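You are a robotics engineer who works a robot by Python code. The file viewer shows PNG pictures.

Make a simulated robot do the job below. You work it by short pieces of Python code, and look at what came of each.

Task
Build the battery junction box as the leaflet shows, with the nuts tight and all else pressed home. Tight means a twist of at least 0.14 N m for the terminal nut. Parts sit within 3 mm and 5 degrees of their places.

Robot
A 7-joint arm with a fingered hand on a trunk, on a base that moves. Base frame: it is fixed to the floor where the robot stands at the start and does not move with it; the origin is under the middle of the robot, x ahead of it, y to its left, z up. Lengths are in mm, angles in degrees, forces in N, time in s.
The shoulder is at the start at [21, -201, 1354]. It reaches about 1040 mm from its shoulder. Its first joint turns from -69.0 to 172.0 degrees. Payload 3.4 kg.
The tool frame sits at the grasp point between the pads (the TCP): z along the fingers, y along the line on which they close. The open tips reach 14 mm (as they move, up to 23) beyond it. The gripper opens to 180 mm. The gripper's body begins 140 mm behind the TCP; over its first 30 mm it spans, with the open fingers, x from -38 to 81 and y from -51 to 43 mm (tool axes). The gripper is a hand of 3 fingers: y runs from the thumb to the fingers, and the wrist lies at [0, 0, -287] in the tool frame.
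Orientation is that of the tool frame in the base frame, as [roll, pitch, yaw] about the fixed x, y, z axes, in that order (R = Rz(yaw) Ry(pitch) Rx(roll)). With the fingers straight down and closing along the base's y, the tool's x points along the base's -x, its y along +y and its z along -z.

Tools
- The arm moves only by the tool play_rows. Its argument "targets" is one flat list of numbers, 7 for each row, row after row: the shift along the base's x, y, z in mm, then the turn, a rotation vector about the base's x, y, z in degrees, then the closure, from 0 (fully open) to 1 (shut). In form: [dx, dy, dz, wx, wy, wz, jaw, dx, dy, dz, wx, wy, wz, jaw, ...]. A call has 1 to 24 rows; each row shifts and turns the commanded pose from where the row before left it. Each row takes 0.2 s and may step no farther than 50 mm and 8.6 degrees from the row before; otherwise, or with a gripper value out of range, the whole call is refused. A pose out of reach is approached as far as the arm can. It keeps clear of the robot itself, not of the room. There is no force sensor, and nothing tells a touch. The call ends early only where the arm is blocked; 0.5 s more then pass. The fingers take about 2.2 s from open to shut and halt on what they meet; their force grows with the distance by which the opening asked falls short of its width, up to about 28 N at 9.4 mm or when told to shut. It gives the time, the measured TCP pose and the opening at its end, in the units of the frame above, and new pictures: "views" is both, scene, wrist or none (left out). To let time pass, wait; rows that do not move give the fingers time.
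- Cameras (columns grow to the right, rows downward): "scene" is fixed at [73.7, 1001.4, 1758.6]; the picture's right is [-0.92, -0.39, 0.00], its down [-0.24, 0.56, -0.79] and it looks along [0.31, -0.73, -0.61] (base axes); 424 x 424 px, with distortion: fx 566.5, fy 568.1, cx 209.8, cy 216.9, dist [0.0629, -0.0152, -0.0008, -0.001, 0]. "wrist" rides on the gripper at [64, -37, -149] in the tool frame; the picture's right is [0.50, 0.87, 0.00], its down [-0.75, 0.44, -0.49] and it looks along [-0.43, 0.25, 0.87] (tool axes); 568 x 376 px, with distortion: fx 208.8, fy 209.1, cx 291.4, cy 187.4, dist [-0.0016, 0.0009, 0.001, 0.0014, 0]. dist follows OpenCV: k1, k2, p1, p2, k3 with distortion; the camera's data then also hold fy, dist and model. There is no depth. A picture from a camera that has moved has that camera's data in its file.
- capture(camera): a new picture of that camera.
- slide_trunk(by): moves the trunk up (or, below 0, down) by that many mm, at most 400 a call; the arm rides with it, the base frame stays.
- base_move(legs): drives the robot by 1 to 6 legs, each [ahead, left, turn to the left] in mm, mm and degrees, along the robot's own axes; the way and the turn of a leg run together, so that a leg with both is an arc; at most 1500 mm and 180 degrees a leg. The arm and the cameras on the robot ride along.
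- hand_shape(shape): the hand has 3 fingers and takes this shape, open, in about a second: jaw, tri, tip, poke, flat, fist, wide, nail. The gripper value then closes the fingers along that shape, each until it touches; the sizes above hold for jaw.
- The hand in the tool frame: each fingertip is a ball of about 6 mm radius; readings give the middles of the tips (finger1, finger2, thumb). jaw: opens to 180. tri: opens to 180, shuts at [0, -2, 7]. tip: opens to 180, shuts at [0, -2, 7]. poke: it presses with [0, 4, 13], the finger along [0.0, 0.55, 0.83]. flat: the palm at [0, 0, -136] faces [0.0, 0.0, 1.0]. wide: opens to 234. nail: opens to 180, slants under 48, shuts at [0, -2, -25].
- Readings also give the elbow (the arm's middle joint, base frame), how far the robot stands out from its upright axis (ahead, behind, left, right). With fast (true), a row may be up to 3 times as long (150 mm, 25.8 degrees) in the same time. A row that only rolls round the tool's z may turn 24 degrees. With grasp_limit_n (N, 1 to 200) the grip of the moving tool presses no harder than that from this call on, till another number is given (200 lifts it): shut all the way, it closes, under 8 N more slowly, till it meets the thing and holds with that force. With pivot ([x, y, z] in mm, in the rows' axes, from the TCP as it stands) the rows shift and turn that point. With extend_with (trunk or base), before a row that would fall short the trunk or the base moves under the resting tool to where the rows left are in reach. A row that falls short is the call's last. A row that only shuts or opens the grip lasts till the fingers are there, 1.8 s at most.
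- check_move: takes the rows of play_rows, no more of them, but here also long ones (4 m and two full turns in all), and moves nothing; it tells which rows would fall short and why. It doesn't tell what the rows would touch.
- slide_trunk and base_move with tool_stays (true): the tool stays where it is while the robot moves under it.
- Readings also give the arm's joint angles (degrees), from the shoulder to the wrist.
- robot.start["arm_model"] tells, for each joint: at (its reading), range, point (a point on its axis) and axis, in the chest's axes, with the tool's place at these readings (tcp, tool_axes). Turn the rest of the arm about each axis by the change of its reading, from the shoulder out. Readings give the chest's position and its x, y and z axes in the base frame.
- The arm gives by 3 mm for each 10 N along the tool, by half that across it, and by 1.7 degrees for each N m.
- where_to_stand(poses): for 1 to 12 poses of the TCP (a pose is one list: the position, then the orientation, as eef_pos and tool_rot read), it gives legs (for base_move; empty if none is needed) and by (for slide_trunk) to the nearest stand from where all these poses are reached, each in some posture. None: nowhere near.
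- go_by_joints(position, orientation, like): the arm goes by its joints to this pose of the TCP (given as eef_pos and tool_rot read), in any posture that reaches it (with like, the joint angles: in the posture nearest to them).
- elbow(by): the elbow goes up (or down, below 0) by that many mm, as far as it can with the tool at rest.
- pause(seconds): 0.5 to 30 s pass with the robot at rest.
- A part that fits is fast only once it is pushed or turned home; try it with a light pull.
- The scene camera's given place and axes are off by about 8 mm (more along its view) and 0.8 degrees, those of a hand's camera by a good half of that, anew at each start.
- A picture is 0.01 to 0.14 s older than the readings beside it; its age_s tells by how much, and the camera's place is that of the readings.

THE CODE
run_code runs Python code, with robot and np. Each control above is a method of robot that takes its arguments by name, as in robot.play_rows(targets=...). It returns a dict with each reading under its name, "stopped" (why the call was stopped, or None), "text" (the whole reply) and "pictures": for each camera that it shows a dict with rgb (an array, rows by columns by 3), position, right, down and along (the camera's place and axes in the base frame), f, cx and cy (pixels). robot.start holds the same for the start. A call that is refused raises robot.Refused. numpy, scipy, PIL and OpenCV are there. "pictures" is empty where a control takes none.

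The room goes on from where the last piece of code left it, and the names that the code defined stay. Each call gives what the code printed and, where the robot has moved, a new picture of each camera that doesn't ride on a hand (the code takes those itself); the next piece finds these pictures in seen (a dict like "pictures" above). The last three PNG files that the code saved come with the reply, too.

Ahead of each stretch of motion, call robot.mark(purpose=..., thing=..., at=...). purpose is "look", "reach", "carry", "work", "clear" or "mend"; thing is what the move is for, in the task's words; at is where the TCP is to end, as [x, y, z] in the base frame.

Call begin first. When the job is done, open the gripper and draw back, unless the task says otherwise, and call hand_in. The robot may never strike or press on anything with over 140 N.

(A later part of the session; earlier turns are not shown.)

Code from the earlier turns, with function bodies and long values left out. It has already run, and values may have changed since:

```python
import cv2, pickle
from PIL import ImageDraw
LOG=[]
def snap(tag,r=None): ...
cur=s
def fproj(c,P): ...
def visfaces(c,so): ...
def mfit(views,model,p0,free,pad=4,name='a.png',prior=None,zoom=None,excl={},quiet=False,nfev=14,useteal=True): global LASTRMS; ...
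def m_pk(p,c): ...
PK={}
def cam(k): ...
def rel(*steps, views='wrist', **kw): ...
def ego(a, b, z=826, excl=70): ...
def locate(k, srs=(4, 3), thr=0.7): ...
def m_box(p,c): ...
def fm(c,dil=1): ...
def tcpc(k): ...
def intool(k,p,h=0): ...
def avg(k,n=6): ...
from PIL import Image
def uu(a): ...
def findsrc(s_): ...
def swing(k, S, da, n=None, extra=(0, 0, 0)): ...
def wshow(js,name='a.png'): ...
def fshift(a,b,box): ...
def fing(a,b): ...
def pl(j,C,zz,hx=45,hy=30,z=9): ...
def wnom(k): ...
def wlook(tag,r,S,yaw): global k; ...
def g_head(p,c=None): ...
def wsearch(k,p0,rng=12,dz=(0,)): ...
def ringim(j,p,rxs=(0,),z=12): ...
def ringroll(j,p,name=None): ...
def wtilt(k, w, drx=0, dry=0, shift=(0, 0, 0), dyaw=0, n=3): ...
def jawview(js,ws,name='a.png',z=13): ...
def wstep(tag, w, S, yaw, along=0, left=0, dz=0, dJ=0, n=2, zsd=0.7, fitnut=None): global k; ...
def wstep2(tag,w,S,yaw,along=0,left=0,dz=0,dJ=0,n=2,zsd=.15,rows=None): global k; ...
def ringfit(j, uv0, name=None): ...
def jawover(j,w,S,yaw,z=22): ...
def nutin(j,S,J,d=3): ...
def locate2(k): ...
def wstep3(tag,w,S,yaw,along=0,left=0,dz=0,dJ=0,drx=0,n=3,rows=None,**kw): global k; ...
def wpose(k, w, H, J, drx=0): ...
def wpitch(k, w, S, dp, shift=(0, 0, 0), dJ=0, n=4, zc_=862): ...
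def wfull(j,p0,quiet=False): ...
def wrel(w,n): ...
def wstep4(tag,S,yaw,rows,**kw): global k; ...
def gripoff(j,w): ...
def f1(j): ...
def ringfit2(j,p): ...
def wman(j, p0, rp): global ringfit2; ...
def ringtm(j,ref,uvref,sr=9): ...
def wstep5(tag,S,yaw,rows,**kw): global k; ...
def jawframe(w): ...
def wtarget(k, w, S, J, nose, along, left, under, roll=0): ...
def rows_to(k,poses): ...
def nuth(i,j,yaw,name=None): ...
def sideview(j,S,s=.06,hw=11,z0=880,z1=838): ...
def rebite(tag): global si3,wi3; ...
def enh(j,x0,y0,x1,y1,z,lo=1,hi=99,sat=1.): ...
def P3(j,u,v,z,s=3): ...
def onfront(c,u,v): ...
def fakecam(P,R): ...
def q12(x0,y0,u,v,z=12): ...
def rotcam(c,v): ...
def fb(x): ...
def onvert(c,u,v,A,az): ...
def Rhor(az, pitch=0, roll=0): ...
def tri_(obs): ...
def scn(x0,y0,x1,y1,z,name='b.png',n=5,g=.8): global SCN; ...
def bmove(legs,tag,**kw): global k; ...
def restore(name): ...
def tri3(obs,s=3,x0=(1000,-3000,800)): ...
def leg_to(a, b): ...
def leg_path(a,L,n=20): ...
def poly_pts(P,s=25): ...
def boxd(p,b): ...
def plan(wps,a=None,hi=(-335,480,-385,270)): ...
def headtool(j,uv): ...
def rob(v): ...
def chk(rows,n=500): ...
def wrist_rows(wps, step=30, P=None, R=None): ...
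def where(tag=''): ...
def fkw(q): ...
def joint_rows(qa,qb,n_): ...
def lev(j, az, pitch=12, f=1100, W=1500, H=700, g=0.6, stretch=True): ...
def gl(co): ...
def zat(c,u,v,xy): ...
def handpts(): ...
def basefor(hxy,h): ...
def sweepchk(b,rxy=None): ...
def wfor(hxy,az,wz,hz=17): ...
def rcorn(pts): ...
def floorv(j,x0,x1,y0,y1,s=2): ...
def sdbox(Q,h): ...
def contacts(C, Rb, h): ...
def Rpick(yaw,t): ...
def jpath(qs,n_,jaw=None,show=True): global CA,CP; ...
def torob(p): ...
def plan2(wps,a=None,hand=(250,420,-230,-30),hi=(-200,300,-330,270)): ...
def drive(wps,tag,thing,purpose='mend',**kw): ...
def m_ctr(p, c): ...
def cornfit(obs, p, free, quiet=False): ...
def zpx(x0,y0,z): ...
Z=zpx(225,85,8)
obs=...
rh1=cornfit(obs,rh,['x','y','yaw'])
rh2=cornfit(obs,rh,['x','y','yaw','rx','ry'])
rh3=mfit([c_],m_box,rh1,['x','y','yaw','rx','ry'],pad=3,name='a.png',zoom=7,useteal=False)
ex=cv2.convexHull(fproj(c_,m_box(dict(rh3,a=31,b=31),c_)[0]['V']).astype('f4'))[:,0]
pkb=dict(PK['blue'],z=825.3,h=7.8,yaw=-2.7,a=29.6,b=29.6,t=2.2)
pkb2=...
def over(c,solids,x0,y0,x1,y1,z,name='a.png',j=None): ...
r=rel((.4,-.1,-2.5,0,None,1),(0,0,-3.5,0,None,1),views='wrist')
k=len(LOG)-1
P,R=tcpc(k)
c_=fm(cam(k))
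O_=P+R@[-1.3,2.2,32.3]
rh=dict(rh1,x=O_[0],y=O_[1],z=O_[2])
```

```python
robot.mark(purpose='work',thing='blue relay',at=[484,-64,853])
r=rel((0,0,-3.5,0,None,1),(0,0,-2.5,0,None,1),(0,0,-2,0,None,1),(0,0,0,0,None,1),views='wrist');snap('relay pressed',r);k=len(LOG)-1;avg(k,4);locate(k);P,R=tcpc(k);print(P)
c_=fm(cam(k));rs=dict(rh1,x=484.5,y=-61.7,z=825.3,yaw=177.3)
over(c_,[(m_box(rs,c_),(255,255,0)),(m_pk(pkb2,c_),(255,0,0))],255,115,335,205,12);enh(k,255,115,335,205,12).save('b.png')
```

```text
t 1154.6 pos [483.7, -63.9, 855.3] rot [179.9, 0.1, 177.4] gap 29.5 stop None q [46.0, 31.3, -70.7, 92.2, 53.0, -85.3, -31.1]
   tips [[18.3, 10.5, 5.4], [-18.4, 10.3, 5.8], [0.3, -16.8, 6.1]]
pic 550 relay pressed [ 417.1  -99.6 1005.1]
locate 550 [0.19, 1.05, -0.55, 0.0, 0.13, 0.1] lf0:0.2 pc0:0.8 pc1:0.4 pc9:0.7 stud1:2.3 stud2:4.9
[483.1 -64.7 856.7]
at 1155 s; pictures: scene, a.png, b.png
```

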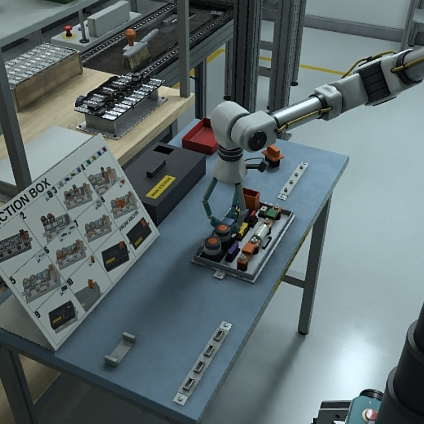

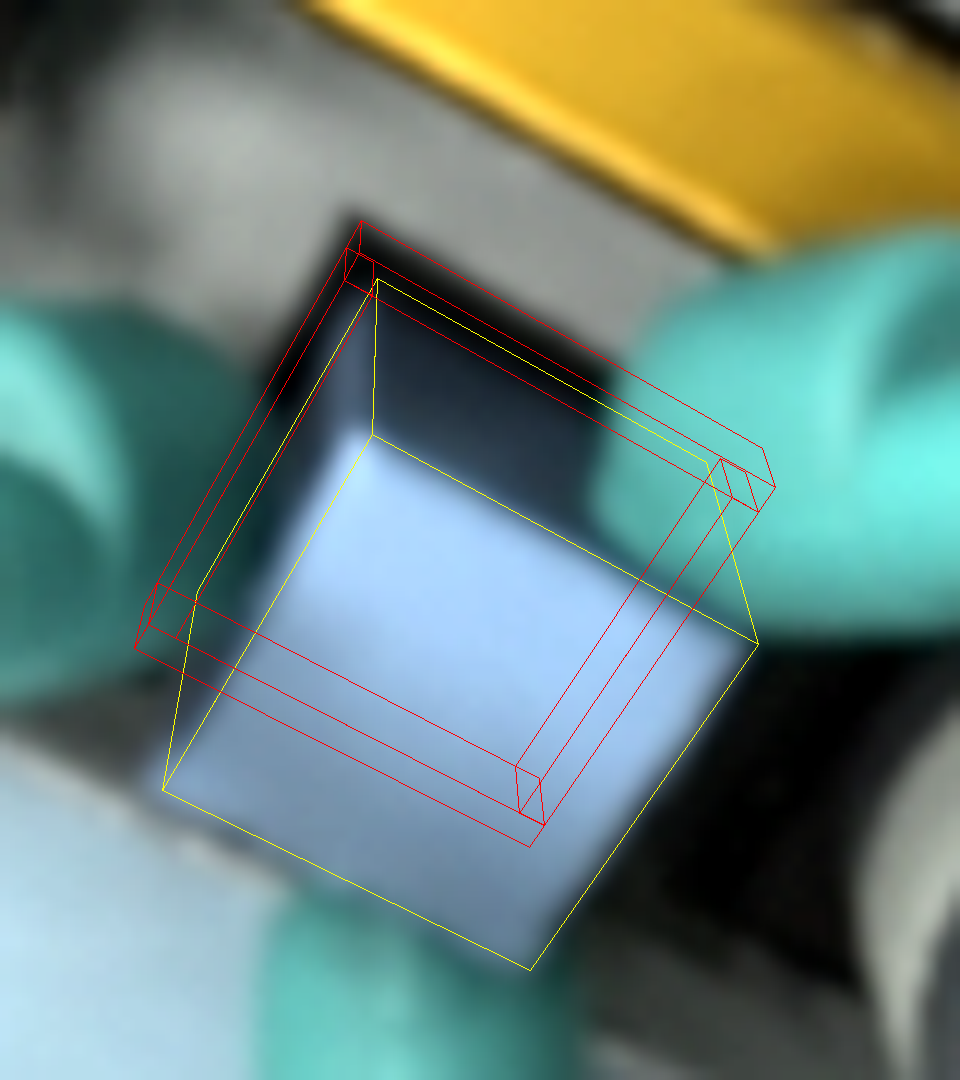

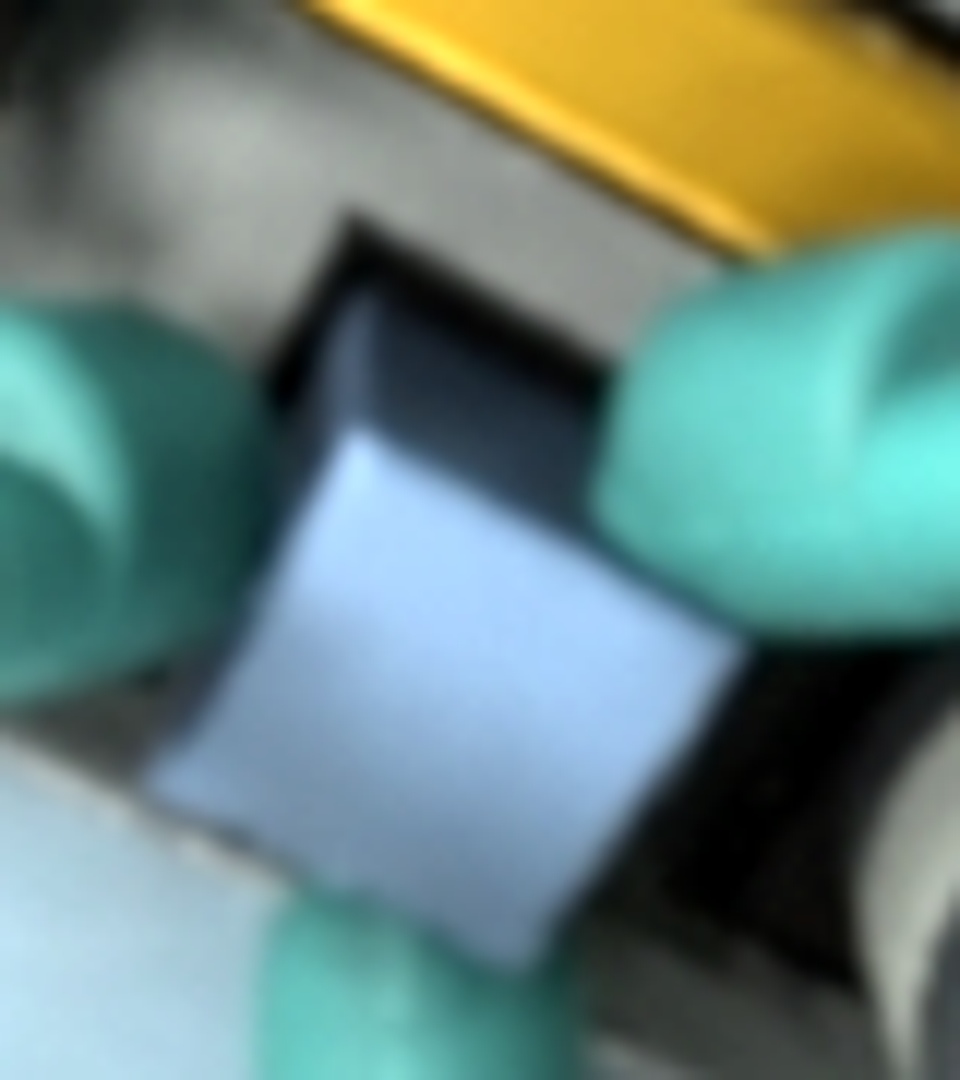

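```python
r=rel((0,0,0,0,None,1),(0,0,-2.5,0,None,1),(0,0,-2.5,0,None,1),(0,0,0,0,None,1),views='wrist',grasp_limit_n=13);snap('relay pressed 2',r);kp=len(LOG)-1;avg(kp,3);zp=cur['eef_pos'][2]
r=rel((0,0,5,0,None,1),(0,0,4,0,None,1),(0,0,3,0,None,1),(0,0,0,0,None,1),views='wrist');snap('relay pull',r);k=len(LOG)-1;avg(k,4);locate(k);print(tcpc(k)[0])
T=Image.new('RGB',(1920,720))
for n_,j in enumerate((550,kp,k)): T.paste(enh(j,255,115,335,205,8),(n_*640,0))
T.save('a.png')
```

```text
t 1155.5 pos [485.0, -65.0, 856.0] rot [179.8, 0.2, 177.4] gap 29.9 stop None q [46.0, 31.2, -70.7, 91.9, 52.9, -85.1, -31.2]
   tips [[18.3, 10.5, 5.4], [-16.9, 9.9, 5.8], [0.4, -15.6, 5.2]]
pic 551 relay pressed 2 [ 417.8  -99.  1004.4]
t 1156.7 pos [483.6, -64.9, 860.9] rot [179.9, 0.1, 177.4] gap 29.8 stop None q [46.2, 31.6, -70.5, 92.9, 53.2, -85.9, -30.8]
   tips [[17.0, 10.1, 5.9], [-17.8, 10.0, 6.0], [0.4, -15.6, 5.2]]
pic 552 relay pull [ 417.5  -98.6 1010.4]
locate 552 [-0.41, -0.28, 0.74, 0.04, 0.02, 0.02] lf0:0.1 lf1:0.2 pc0:0.5 pc1:1.1 pc2:2.7 pc9:0.9 stud1:1.4 stud2:3.8 cornerLN:0.2
[483.4 -64.7 860.2]
at 1157 s; pictures: scene, a.png
```

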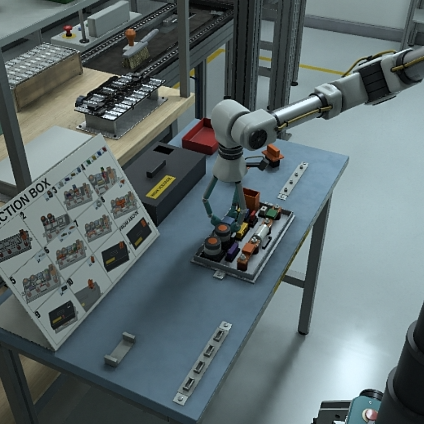

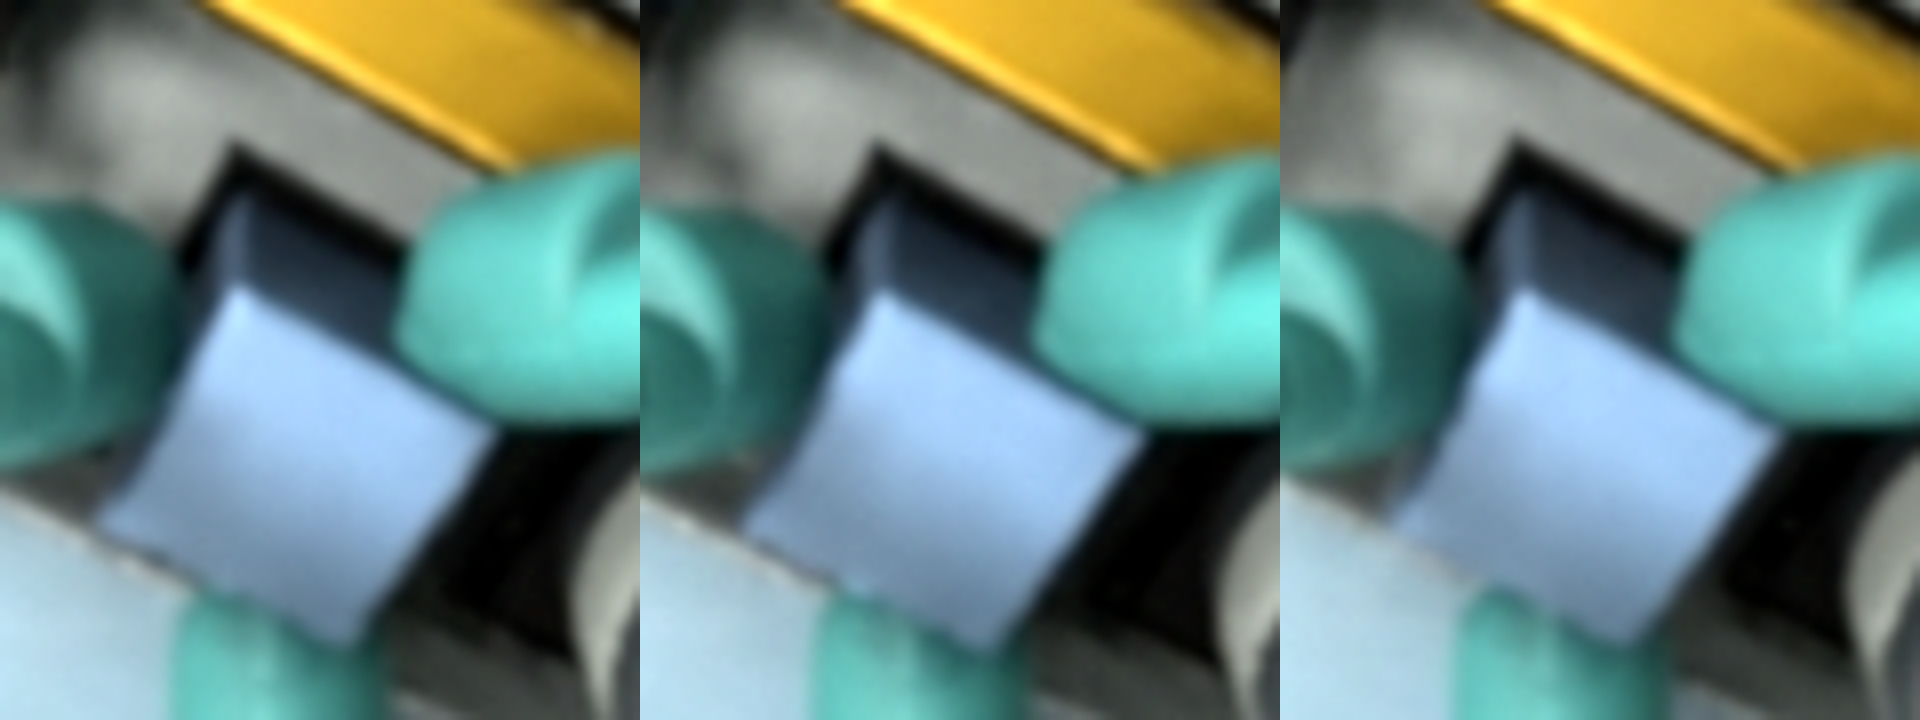

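```python
for s_ in ("'yel press'","'yel press2'","'yel pull'","'contA pressed'","'contB pressed'","' pressed'"):
    for kk,t in findsrc(s_)[:1]: print(kk,t[:900]);print('---')
for j in list(range(10,13))+list(range(16,19))+list(range(25,30))+[44,45,46]: print(j,LOG[j]['tag'],LOG[j]['eef'],tcpc(j)[0].round(1),LOG[j]['tips'][:,2])
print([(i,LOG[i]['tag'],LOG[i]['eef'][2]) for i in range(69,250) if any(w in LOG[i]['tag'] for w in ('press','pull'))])
```

```text
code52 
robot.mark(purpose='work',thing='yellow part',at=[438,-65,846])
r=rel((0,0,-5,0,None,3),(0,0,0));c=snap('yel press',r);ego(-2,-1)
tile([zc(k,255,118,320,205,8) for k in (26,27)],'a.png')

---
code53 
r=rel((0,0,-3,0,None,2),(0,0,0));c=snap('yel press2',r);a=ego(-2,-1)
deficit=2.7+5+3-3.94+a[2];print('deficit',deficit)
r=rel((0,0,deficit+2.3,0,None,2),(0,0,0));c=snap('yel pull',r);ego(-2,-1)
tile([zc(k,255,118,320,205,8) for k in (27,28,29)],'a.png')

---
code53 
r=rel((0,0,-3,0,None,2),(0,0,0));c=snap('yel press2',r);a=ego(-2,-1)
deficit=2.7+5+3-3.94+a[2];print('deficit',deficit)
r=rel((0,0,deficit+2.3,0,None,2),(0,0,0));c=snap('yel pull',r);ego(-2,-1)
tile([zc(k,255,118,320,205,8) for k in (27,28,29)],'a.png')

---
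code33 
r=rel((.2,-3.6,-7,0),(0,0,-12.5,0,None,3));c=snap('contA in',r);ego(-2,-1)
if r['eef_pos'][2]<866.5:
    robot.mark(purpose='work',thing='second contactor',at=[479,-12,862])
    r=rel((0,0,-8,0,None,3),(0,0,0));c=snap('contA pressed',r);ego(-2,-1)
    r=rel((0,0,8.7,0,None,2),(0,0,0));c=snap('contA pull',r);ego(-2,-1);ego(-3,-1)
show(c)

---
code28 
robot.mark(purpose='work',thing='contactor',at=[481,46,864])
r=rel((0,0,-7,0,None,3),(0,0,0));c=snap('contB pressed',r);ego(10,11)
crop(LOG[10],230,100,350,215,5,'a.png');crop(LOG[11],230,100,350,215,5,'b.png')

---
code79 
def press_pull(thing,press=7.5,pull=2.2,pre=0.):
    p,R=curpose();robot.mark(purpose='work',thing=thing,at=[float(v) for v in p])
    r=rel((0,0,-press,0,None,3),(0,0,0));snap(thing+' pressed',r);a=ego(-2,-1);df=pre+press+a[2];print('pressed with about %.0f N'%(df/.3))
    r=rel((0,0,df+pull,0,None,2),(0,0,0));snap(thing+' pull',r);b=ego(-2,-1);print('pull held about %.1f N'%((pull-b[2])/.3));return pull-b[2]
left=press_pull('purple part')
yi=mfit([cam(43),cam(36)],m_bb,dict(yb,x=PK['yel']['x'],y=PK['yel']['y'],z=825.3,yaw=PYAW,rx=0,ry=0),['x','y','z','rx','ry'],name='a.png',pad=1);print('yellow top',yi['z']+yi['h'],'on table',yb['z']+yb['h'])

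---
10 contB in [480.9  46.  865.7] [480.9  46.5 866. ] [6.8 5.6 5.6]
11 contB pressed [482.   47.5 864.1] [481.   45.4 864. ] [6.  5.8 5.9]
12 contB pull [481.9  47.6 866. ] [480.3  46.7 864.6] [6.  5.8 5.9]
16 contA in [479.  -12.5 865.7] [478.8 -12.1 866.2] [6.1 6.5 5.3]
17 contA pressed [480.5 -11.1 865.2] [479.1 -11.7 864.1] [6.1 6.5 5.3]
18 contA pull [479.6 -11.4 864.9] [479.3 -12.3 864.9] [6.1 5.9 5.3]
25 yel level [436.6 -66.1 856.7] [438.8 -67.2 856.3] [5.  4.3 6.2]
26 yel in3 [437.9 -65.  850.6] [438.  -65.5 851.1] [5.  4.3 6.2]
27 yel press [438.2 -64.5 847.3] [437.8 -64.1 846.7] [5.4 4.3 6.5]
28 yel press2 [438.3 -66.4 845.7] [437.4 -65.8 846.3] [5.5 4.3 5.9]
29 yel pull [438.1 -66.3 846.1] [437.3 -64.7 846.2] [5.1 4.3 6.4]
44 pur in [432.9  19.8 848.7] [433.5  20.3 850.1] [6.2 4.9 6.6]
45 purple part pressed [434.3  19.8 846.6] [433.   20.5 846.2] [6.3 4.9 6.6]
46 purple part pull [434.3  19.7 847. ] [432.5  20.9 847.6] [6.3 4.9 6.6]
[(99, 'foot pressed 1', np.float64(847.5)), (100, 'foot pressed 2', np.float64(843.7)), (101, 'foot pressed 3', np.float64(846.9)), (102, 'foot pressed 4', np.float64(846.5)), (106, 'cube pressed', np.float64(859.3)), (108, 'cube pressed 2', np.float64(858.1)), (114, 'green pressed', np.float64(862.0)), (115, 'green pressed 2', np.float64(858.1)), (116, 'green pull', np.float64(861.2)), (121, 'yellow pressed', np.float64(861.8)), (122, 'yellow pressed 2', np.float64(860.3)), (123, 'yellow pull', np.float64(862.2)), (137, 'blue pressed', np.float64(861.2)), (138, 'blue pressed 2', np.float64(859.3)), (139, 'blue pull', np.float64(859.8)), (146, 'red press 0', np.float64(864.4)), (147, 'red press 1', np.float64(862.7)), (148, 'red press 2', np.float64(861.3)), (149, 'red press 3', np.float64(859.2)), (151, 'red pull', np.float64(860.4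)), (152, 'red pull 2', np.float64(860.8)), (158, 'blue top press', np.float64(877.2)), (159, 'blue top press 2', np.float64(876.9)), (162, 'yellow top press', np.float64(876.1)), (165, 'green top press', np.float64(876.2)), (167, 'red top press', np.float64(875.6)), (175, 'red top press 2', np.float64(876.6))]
at 1157 s; pictures: none, as the robot has not moved
```

```python
robot.mark(purpose='work',thing='blue relay',at=[484,-64,869])
r=rel((0,0,10,0,None,1),views='wrist');snap('relay lifted clear',r);k=len(LOG)-1;avg(k,4);locate(k);print(tcpc(k)[0])
T=Image.new('RGB',(1920,1080))
for n_,j in enumerate((548,k)): T.paste(enh(j,255,115,335,205,12),(n_*960,0))
T.save('a.png')
```

```text
t 1157.5 pos [483.8, -64.6, 870.6] rot [179.9, 0.1, 177.4] gap 28.8 stop None q [46.7, 31.9, -70.1, 94.1, 53.7, -87.1, -30.4]
   tips [[17.0, 10.1, 5.9], [-16.7, 10.3, 6.9], [0.3, -15.3, 6.3]]
pic 553 relay lifted clear [ 418.7  -98.3 1019.5]
locate 553 [-0.07, -0.14, -1.05, -0.01, 0.02, 0.04] lf0:0.2 lf1:0.1 pc0:0.4 pc1:0.9 pc2:2.4 pc9:0.8 stud1:3.2 stud2:3.3 cornerLN:0.3
[483.9 -64.4 871. ]
at 1157 s; pictures: scene, a.png
```

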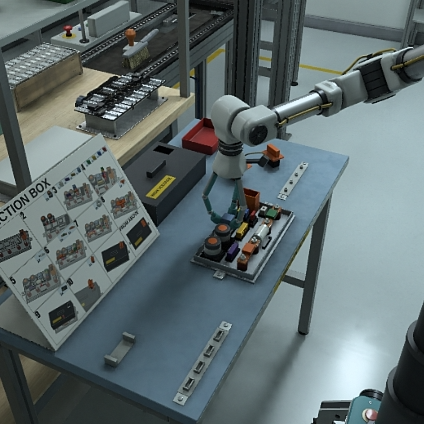

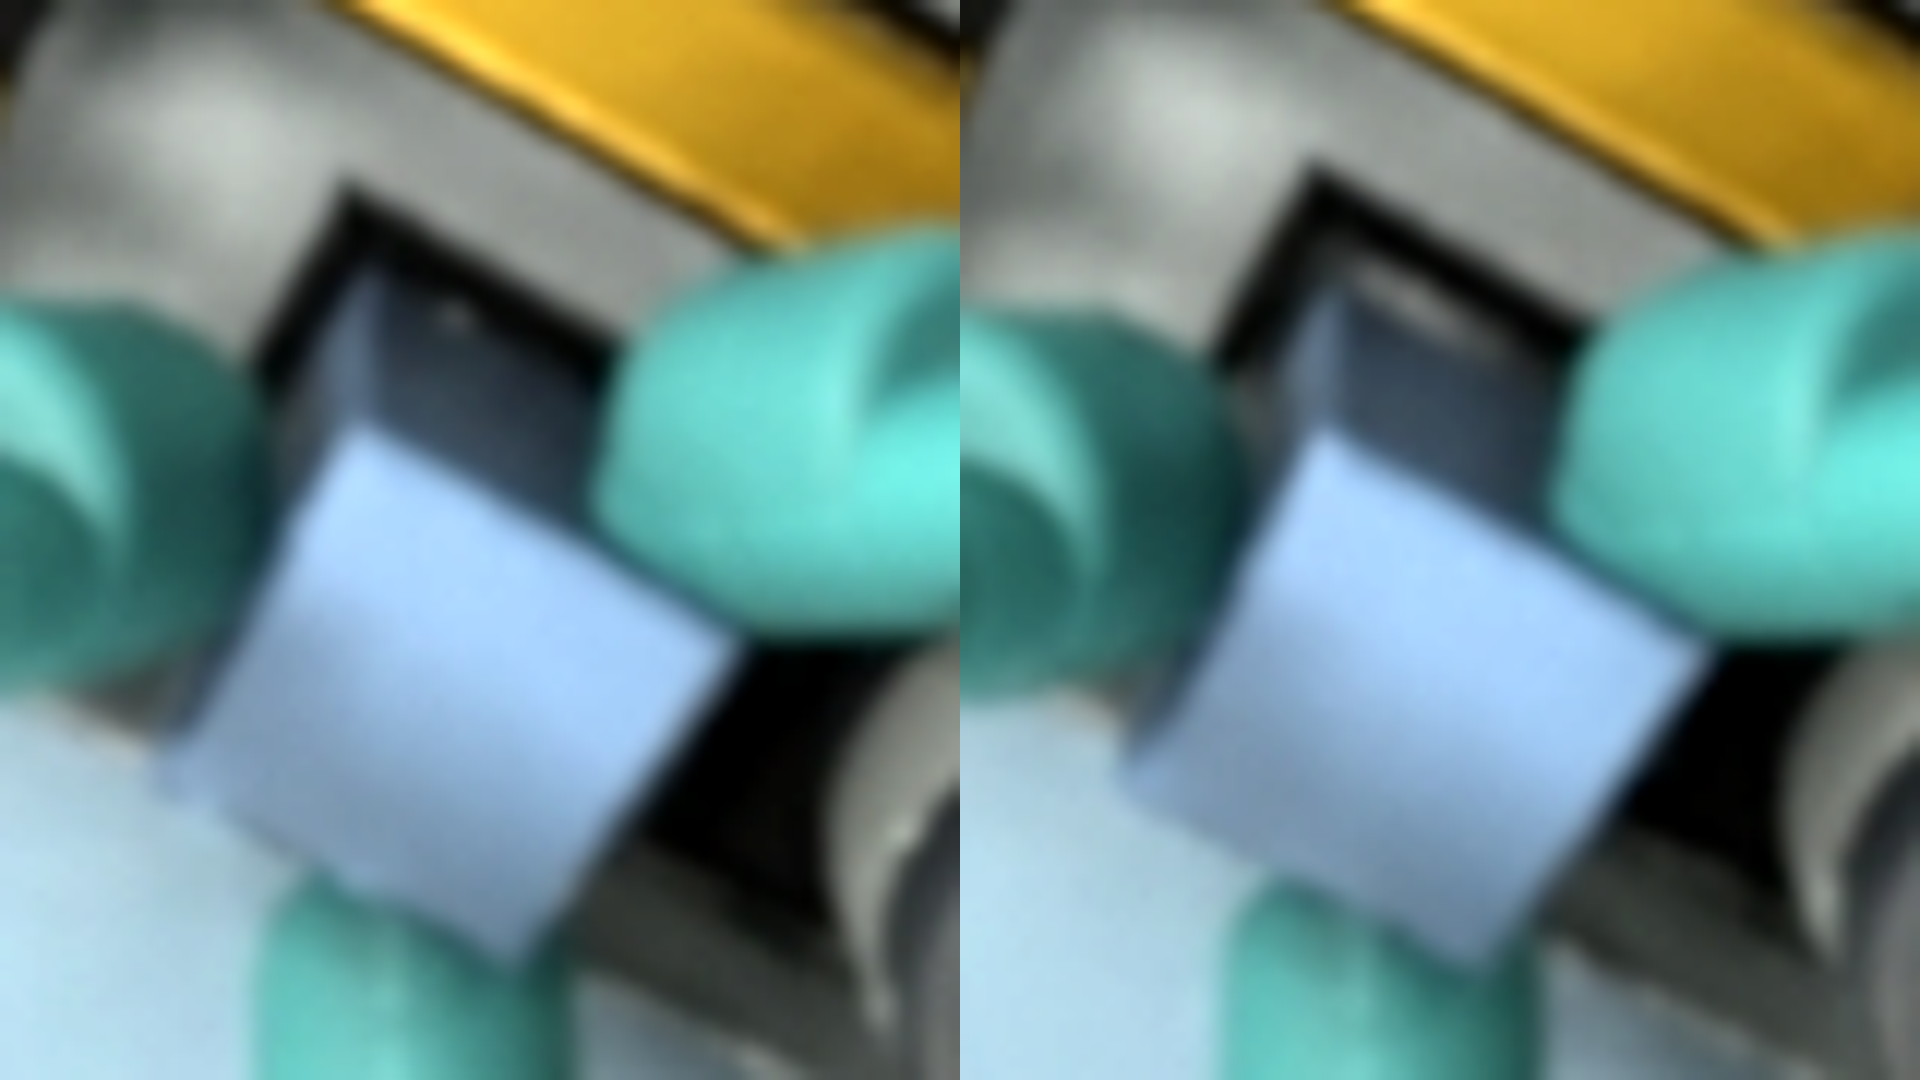

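```python
for a_,b_ in ((548,549),(549,550),(550,551),(551,552),(549,552),(552,553),(548,553)): ego(a_,b_)
r=rel((0,0,-5,0,None,1),(0,0,-4,0,None,1),(0,0,0,0,None,1),views='wrist');snap('relay re-entering',r);k=len(LOG)-1;avg(k,4);ego(553,k);ego(549,k)
T=Image.new('RGB',(1920,1080))
for n_,j in enumerate((549,k)): T.paste(enh(j,255,115,335,205,12),(n_*960,0))
T.save('a.png')
```

```text
ego 548->549 TCP shift [0.9, 0.33, -7.02] turn [-0.21, 0.08, 0.01] n 145 med 0.19
ego 549->550 TCP shift [-0.1, -0.29, -5.92] turn [-0.16, -0.17, -0.04] n 136 med 0.21
ego 550->551 TCP shift [0.24, -0.33, -1.45] turn [-0.0, -0.01, -0.0] n 136 med 0.09
ego 551->552 TCP shift [-0.65, -0.16, 6.19] turn [0.13, 0.15, 0.04] n 129 med 0.20
ego 549->552 TCP shift [-0.53, -0.8, -1.26] turn [-0.01, -0.04, -0.04] n 136 med 0.13
ego 552->553 TCP shift [0.04, 0.39, 13.38] turn [0.39, -0.37, -0.02] n 139 med 0.33
ego 548->553 TCP shift [0.44, -0.0, 4.98] turn [0.09, -0.3, -0.03] n 146 med 0.15
t 1158.3 pos [484.1, -64.8, 862.5] rot [179.9, 0.0, 177.5] gap 28.7 stop None q [46.3, 31.6, -70.3, 93.0, 53.3, -86.1, -30.9]
   tips [[17.0, 10.1, 5.9], [-16.7, 10.3, 6.9], [0.3, -15.3, 6.3]]
pic 554 relay re-entering [ 418.   -98.7 1012. ]
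ego 553->554 TCP shift [0.47, -0.24, -10.06] turn [-0.22, 0.3, 0.06] n 136 med 0.23
ego 549->554 TCP shift [0.1, -0.48, 1.93] turn [0.01, -0.03, -0.01] n 136 med 0.10
at 1158 s; pictures: scene, a.png
```

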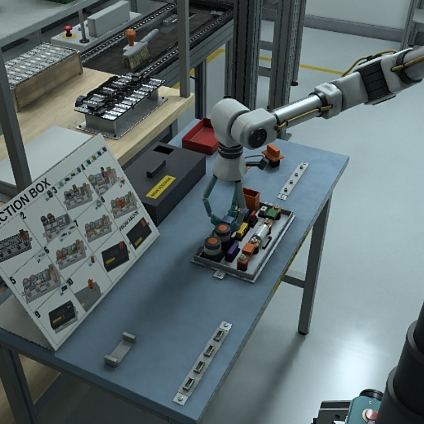

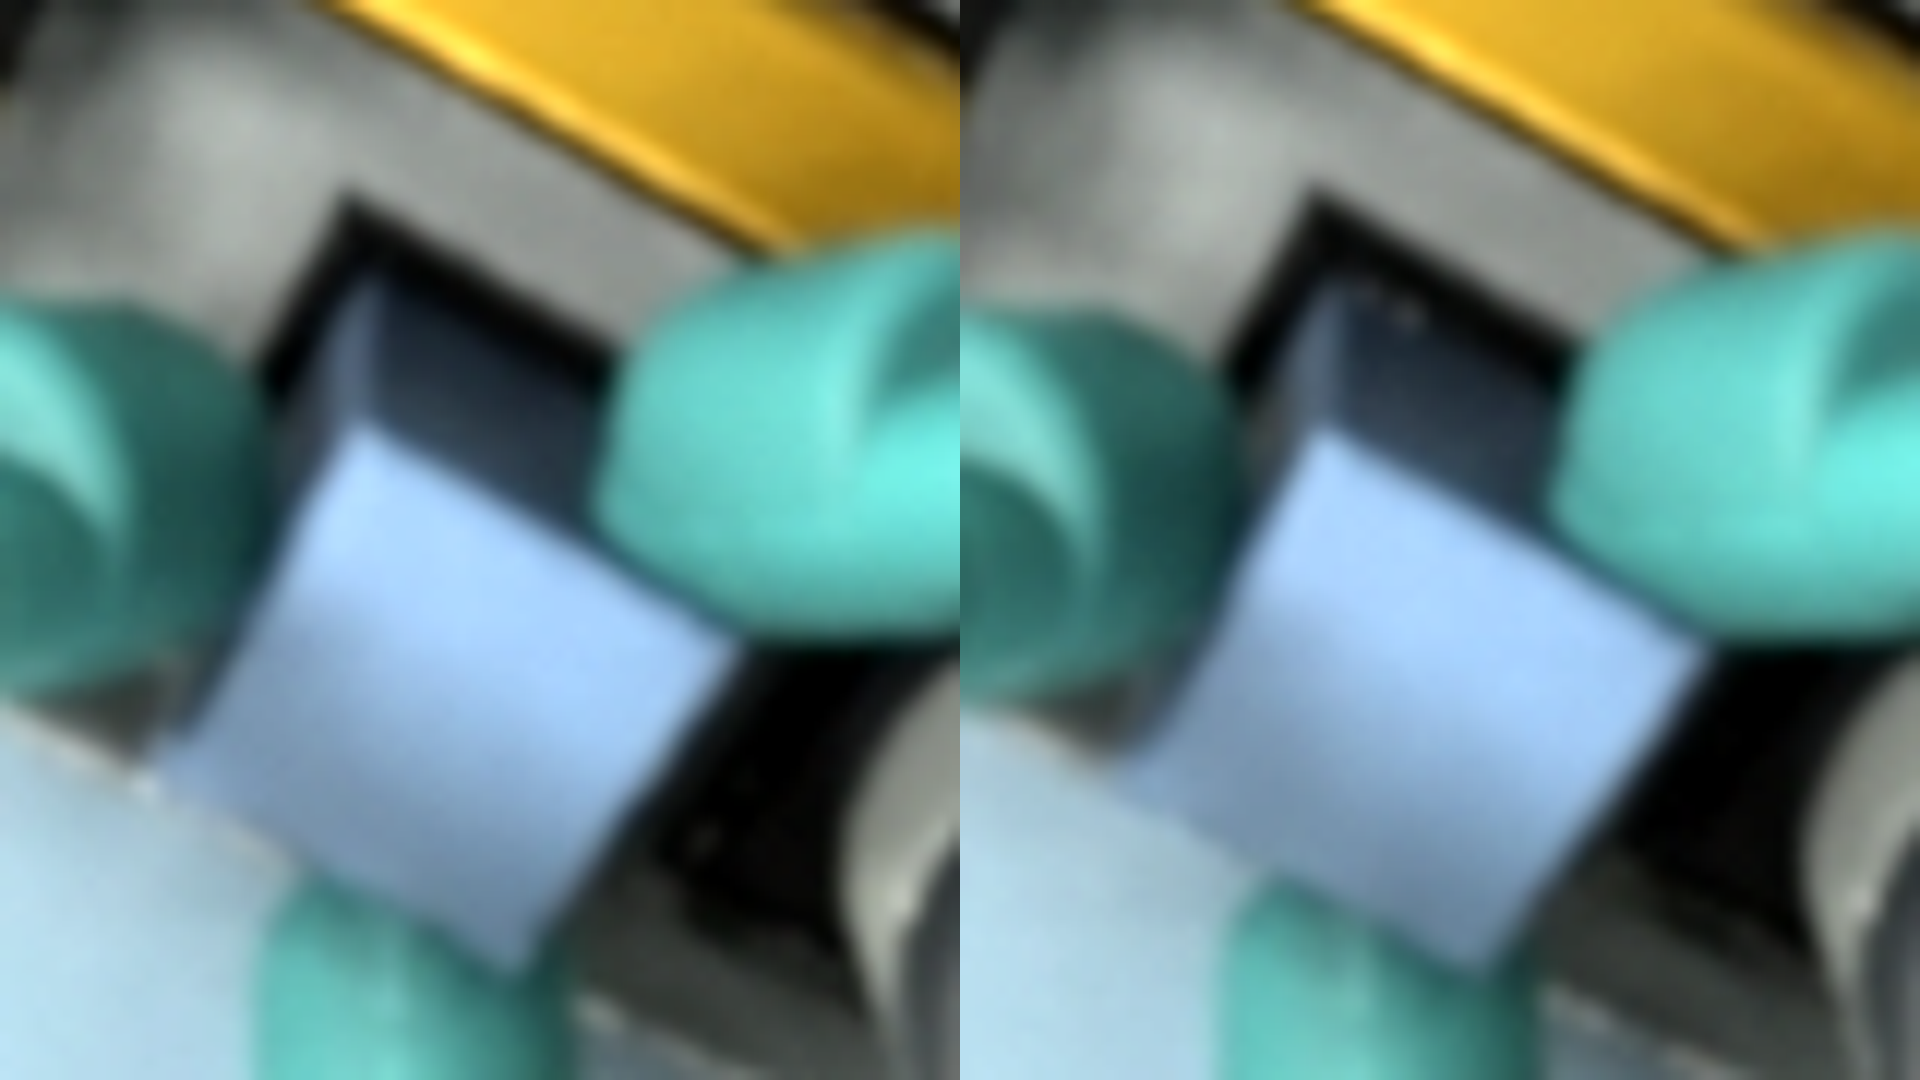

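```python
r=rel((0,0,-3,0,None,1),(0,0,-3,0,None,1),(0,0,0,0,None,1),views='wrist');snap('relay down',r);k1=len(LOG)-1;avg(k1,3);e1=ego(549,k1)
if e1[2]<-3.5:
    r=rel((0,0,-8.5,0,None,3),(0,0,0,0,None,2),views='wrist');snap('relay pressed 3',r);k=len(LOG)-1;avg(k,3);e2=ego(549,k);ego(551,k)
T=Image.new('RGB',(1920,720))
for n_,j in enumerate((551,k1,len(LOG)-1)): T.paste(enh(j,255,115,335,205,8),(n_*640,0))
T.save('a.png')
```

```text
t 1159.3 pos [484.1, -65.2, 856.3] rot [180.0, 0.0, 177.5] gap 28.4 stop None q [46.0, 31.3, -70.5, 92.1, 53.0, -85.4, -31.2]
   tips [[17.0, 10.1, 5.9], [-16.7, 10.3, 6.9], [0.3, -15.3, 6.3]]
pic 555 relay down [ 419.1  -98.4 1006.1]
ego 549->555 TCP shift [0.83, -0.57, -6.01] turn [-0.21, 0.09, -0.01] n 136 med 0.19
t 1160.4 pos [484.8, -64.2, 854.0] rot [179.7, 0.3, 177.4] gap 31.0 stop None q [45.9, 31.1, -70.5, 91.4, 52.9, -85.0, -31.6]
   tips [[18.1, 9.9, 6.1], [-16.7, 10.3, 6.9], [-0.1, -15.1, 4.9]]
pic 556 relay pressed 3 [ 418.8  -98.8 1003.8]
ego 549->556 TCP shift [1.37, -0.45, -8.32] turn [-0.22, 0.02, -0.02] n 134 med 0.25
ego 551->556 TCP shift [1.12, 0.05, -0.81] turn [0.11, -0.0, 0.02] n 129 med 0.15
at 1160 s; pictures: scene, a.png
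```

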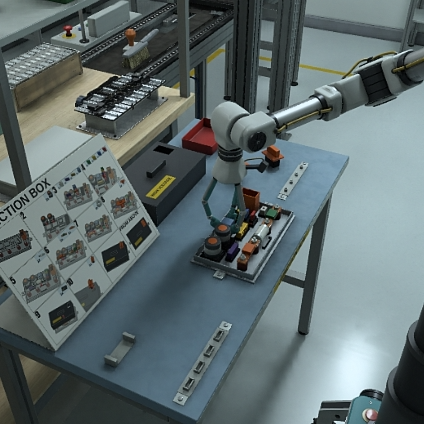

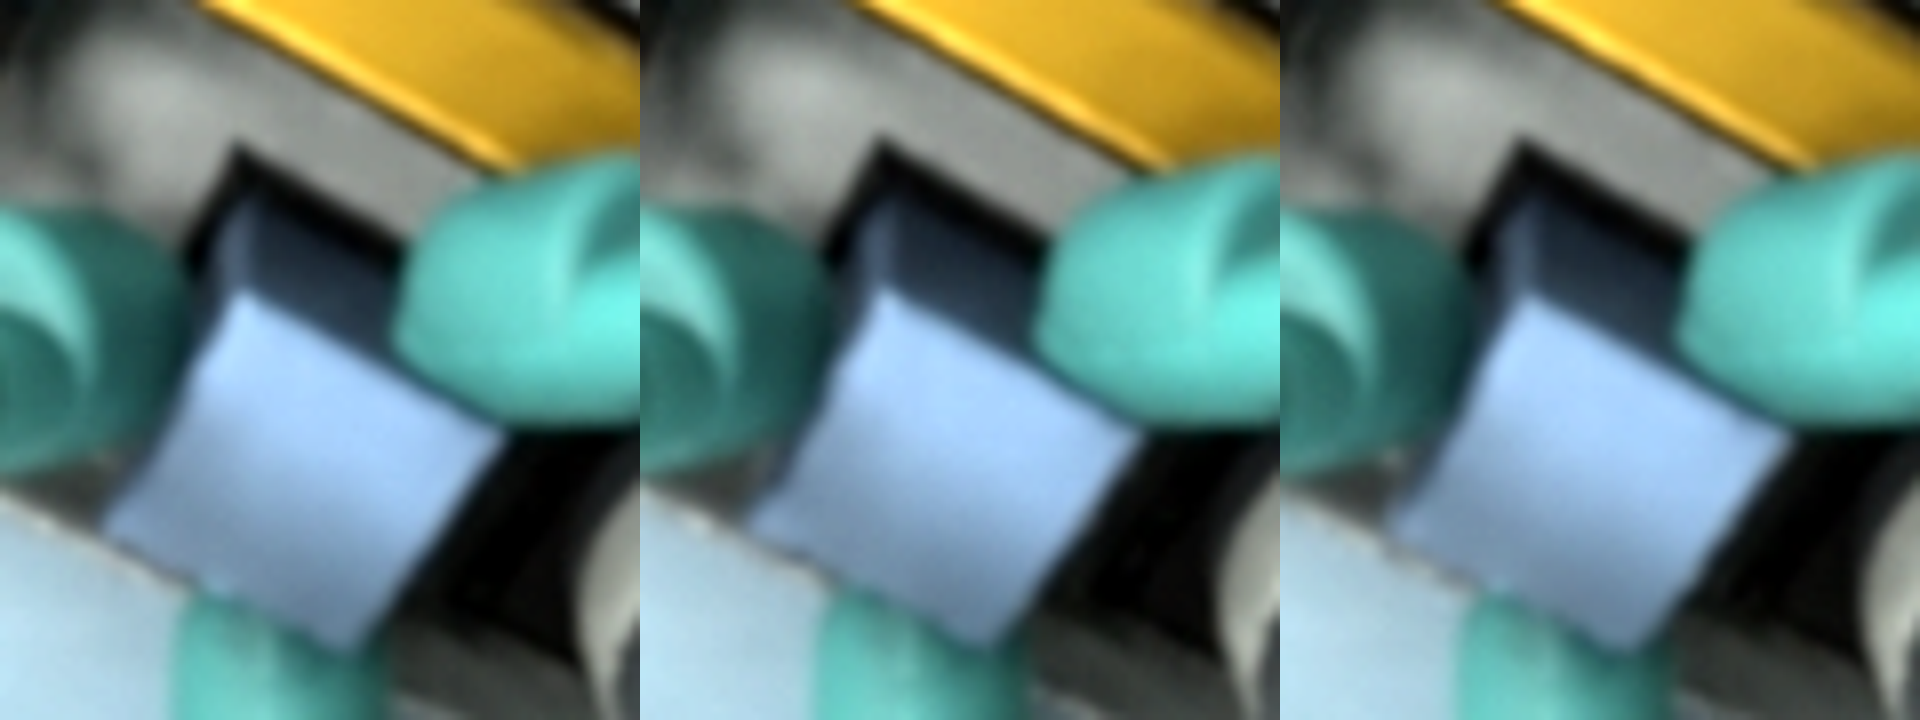

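```python
r=rel((0,0,8.3,0,None,2),(0,0,0,0,None,1),views='wrist');snap('relay unloaded',r);k1=len(LOG)-1;avg(k1,4);ego(556,k1)
r=rel((0,0,2.6,0,None,1),(0,0,0,0,None,2),views='wrist');snap('relay light pull',r);k=len(LOG)-1;avg(k,4);ego(k1,k);ego(549,k)
def pshift(a,b,u,v,h=6):
    A=cv2.cvtColor(LOG[a]['rgb'],cv2.COLOR_RGB2GRAY);B=cv2.cvtColor(LOG[b]['rgb'],cv2.COLOR_RGB2GRAY);p=np.array([[[u,v]]],'f4')
    q,ok,e=cv2.calcOpticalFlowPyrLK(A,B,p,None,winSize=(2*h+1,2*h+1),maxLevel=0,criteria=(3,50,.001));return (q-p)[0,0].round(2)
for a_,b_ in ((556,k1),(k1,k),(551,552)): print(a_,b_,'relay top corner',pshift(a_,b_,284.5,151,4),'right corner',pshift(a_,b_,315,169,4),'pocket corner',pshift(a_,b_,284,132,4))
T=Image.new('RGB',(1920,720))
for n_,j in enumerate((556,k1,k)): T.paste(enh(j,255,115,335,205,8),(n_*640,0))
T.save('a.png')
```

```text
t 1161.1 pos [484.5, -63.2, 855.4] rot [179.8, 0.2, 177.4] gap 31.0 stop None q [46.0, 31.2, -70.5, 91.9, 53.0, -85.4, -31.3]
   tips [[18.1, 9.9, 6.1], [-15.8, 11.0, 5.5], [-0.1, -15.1, 4.9]]
pic 557 relay unloaded [ 418.8  -99.3 1004.9]
ego 556->557 TCP shift [-0.37, 0.11, 1.54] turn [-0.09, 0.07, -0.02] n 132 med 0.10
t 1161.9 pos [483.5, -63.3, 857.1] rot [179.9, -0.1, 177.3] gap 28.8 stop None q [46.0, 31.2, -70.5, 92.3, 53.0, -85.8, -31.0]
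   tips [[18.3, 12.3, 5.9], [-15.8, 11.0, 5.5], [-0.2, -16.0, 6.3]]
pic 558 relay light pull [ 418.   -98.2 1007.5]
ego 557->558 TCP shift [-0.9, 0.42, 2.4] turn [-0.09, -0.04, 0.02] n 135 med 0.12
ego 549->558 TCP shift [0.2, -0.11, -4.54] turn [-0.22, 0.14, -0.03] n 136 med 0.17
556 557 relay top corner [-0.1 -0.4] right corner [-0.6 -0.2] pocket corner [-0.3  0.1]
557 558 relay top corner [ 0.1 -0.6] right corner [-0.2 -0.3] pocket corner [-0.5  0.1]
551 552 relay top corner [ 0.2 -0.1] right corner [-0.1 -0.2] pocket corner [-0.2 -0.9]
at 1162 s; pictures: scene, a.png
```

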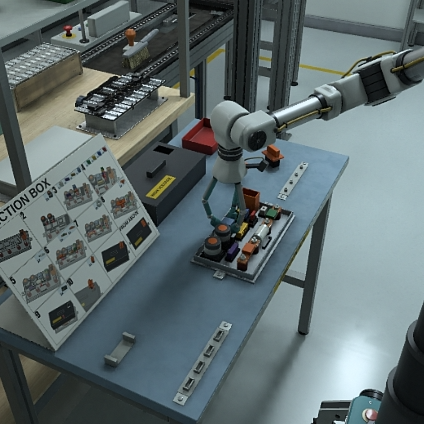

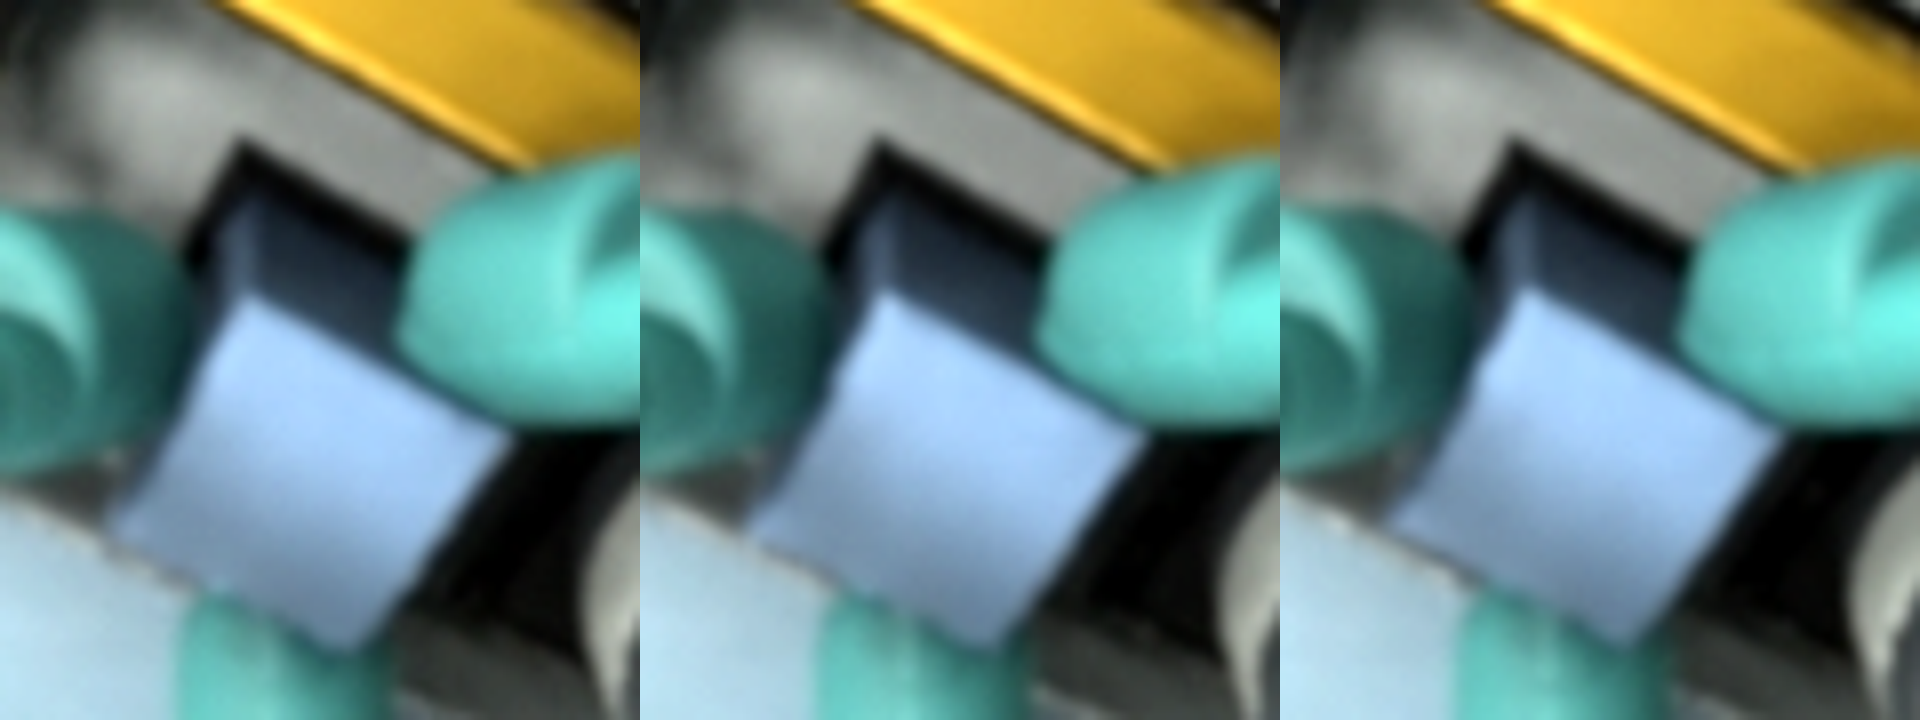

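```python
r=rel((0,0,1.3,0,None,1),(0,0,0,0,None,2),views='wrist');snap('relay light pull 2',r);k=len(LOG)-1;avg(k,4);ego(558,k);ego(557,k);ego(549,k)
for a_,b_ in ((558,k),(557,k)): print(a_,b_,'relay top corner',pshift(a_,b_,284.5,151,4),'right corner',pshift(a_,b_,315,169,4),'pocket corner',pshift(a_,b_,284,132,4))
for s_ in ("'red pull'","'red pull 2'"):
    for kk,t in findsrc(s_)[:1]: print(kk,t[:700]);print('---')
for a_,b_ in ((11,12),(17,18),(28,29),(45,46),(149,151),(151,152)): ego(a_,b_)
T=Image.new('RGB',(1920,720))
for n_,j in enumerate((557,558,k)): T.paste(enh(j,255,115,335,205,8),(n_*640,0))
T.save('a.png')
```

```text
t 1163.0 pos [484.8, -64.7, 859.7] rot [179.8, -0.1, 177.3] gap 28.3 stop None q [46.1, 31.3, -70.4, 92.4, 53.1, -85.9, -31.0]
   tips [[17.4, 11.0, 7.0], [-18.8, 10.5, 6.3], [0.1, -16.2, 6.1]]
pic 559 relay light pull 2 [ 419.3  -98.9 1009.1]
ego 558->559 TCP shift [0.82, -0.16, 2.42] turn [0.03, -0.13, 0.01] n 139 med 0.13
ego 557->559 TCP shift [0.01, 0.17, 4.53] turn [0.01, 0.01, 0.01] n 135 med 0.19
ego 549->559 TCP shift [1.03, -0.34, -2.47] turn [-0.09, 0.1, -0.04] n 137 med 0.12
558 559 relay top corner [0.1 0.5] right corner [0.4 0.3] pocket corner [ 0.7 -1.3]
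557 559 relay top corner [ 0.2 -0. ] right corner [0.2 0. ] pocket corner [ 0.2 -1.2]
code246 k1=k
r=rel((0,1.6,7.3,0,None,2),(0,0,0));snap('red unloaded',r);k=len(LOG)-1;locate(k);ego(k1,k)
r=rel((0,0.5,2.6,0,None,1),(0,0,0));snap('red pull',r);k=len(LOG)-1;locate(k);ego(k1,k)
tile([zc(k_,250,120,312,190,9,.5,5) for k_ in (k-2,k-1,k)],'a.png',3)
---
code247 r=rel((0,0.3,1.8,0,None,1),(0,0,0));snap('red pull 2',r);k=len(LOG)-1;locate(k);ego(k1,k)
tile([zc(k_,250,120,312,190,9,.5,5) for k_ in (k-1,k)],'a.png',3)
---
ego 11->12 TCP shift [-0.22, 0.03, 1.03] turn [0.01, 0.19, 0.07] n 138 med 0.09
ego 17->18 TCP shift [-0.07, 0.04, 0.78] turn [-0.01, 0.32, 0.05] n 122 med 0.07
ego 28->29 TCP shift [-0.16, 0.02, 0.4] turn [0.08, 0.3, 0.03] n 149 med 0.09
ego 45->46 TCP shift [0.07, -0.09, 0.36] turn [0.05, 0.33, 0.0] n 81 med 0.07
ego 149->151 TCP shift [-0.42, 0.33, 1.05] turn [-0.08, 0.5, -0.06] n 92 med 0.12
ego 151->152 TCP shift [-0.2, 0.19, 0.51] turn [-0.02, 0.14, 0.02] n 89 med 0.06
at 1163 s; pictures: scene, a.png
```

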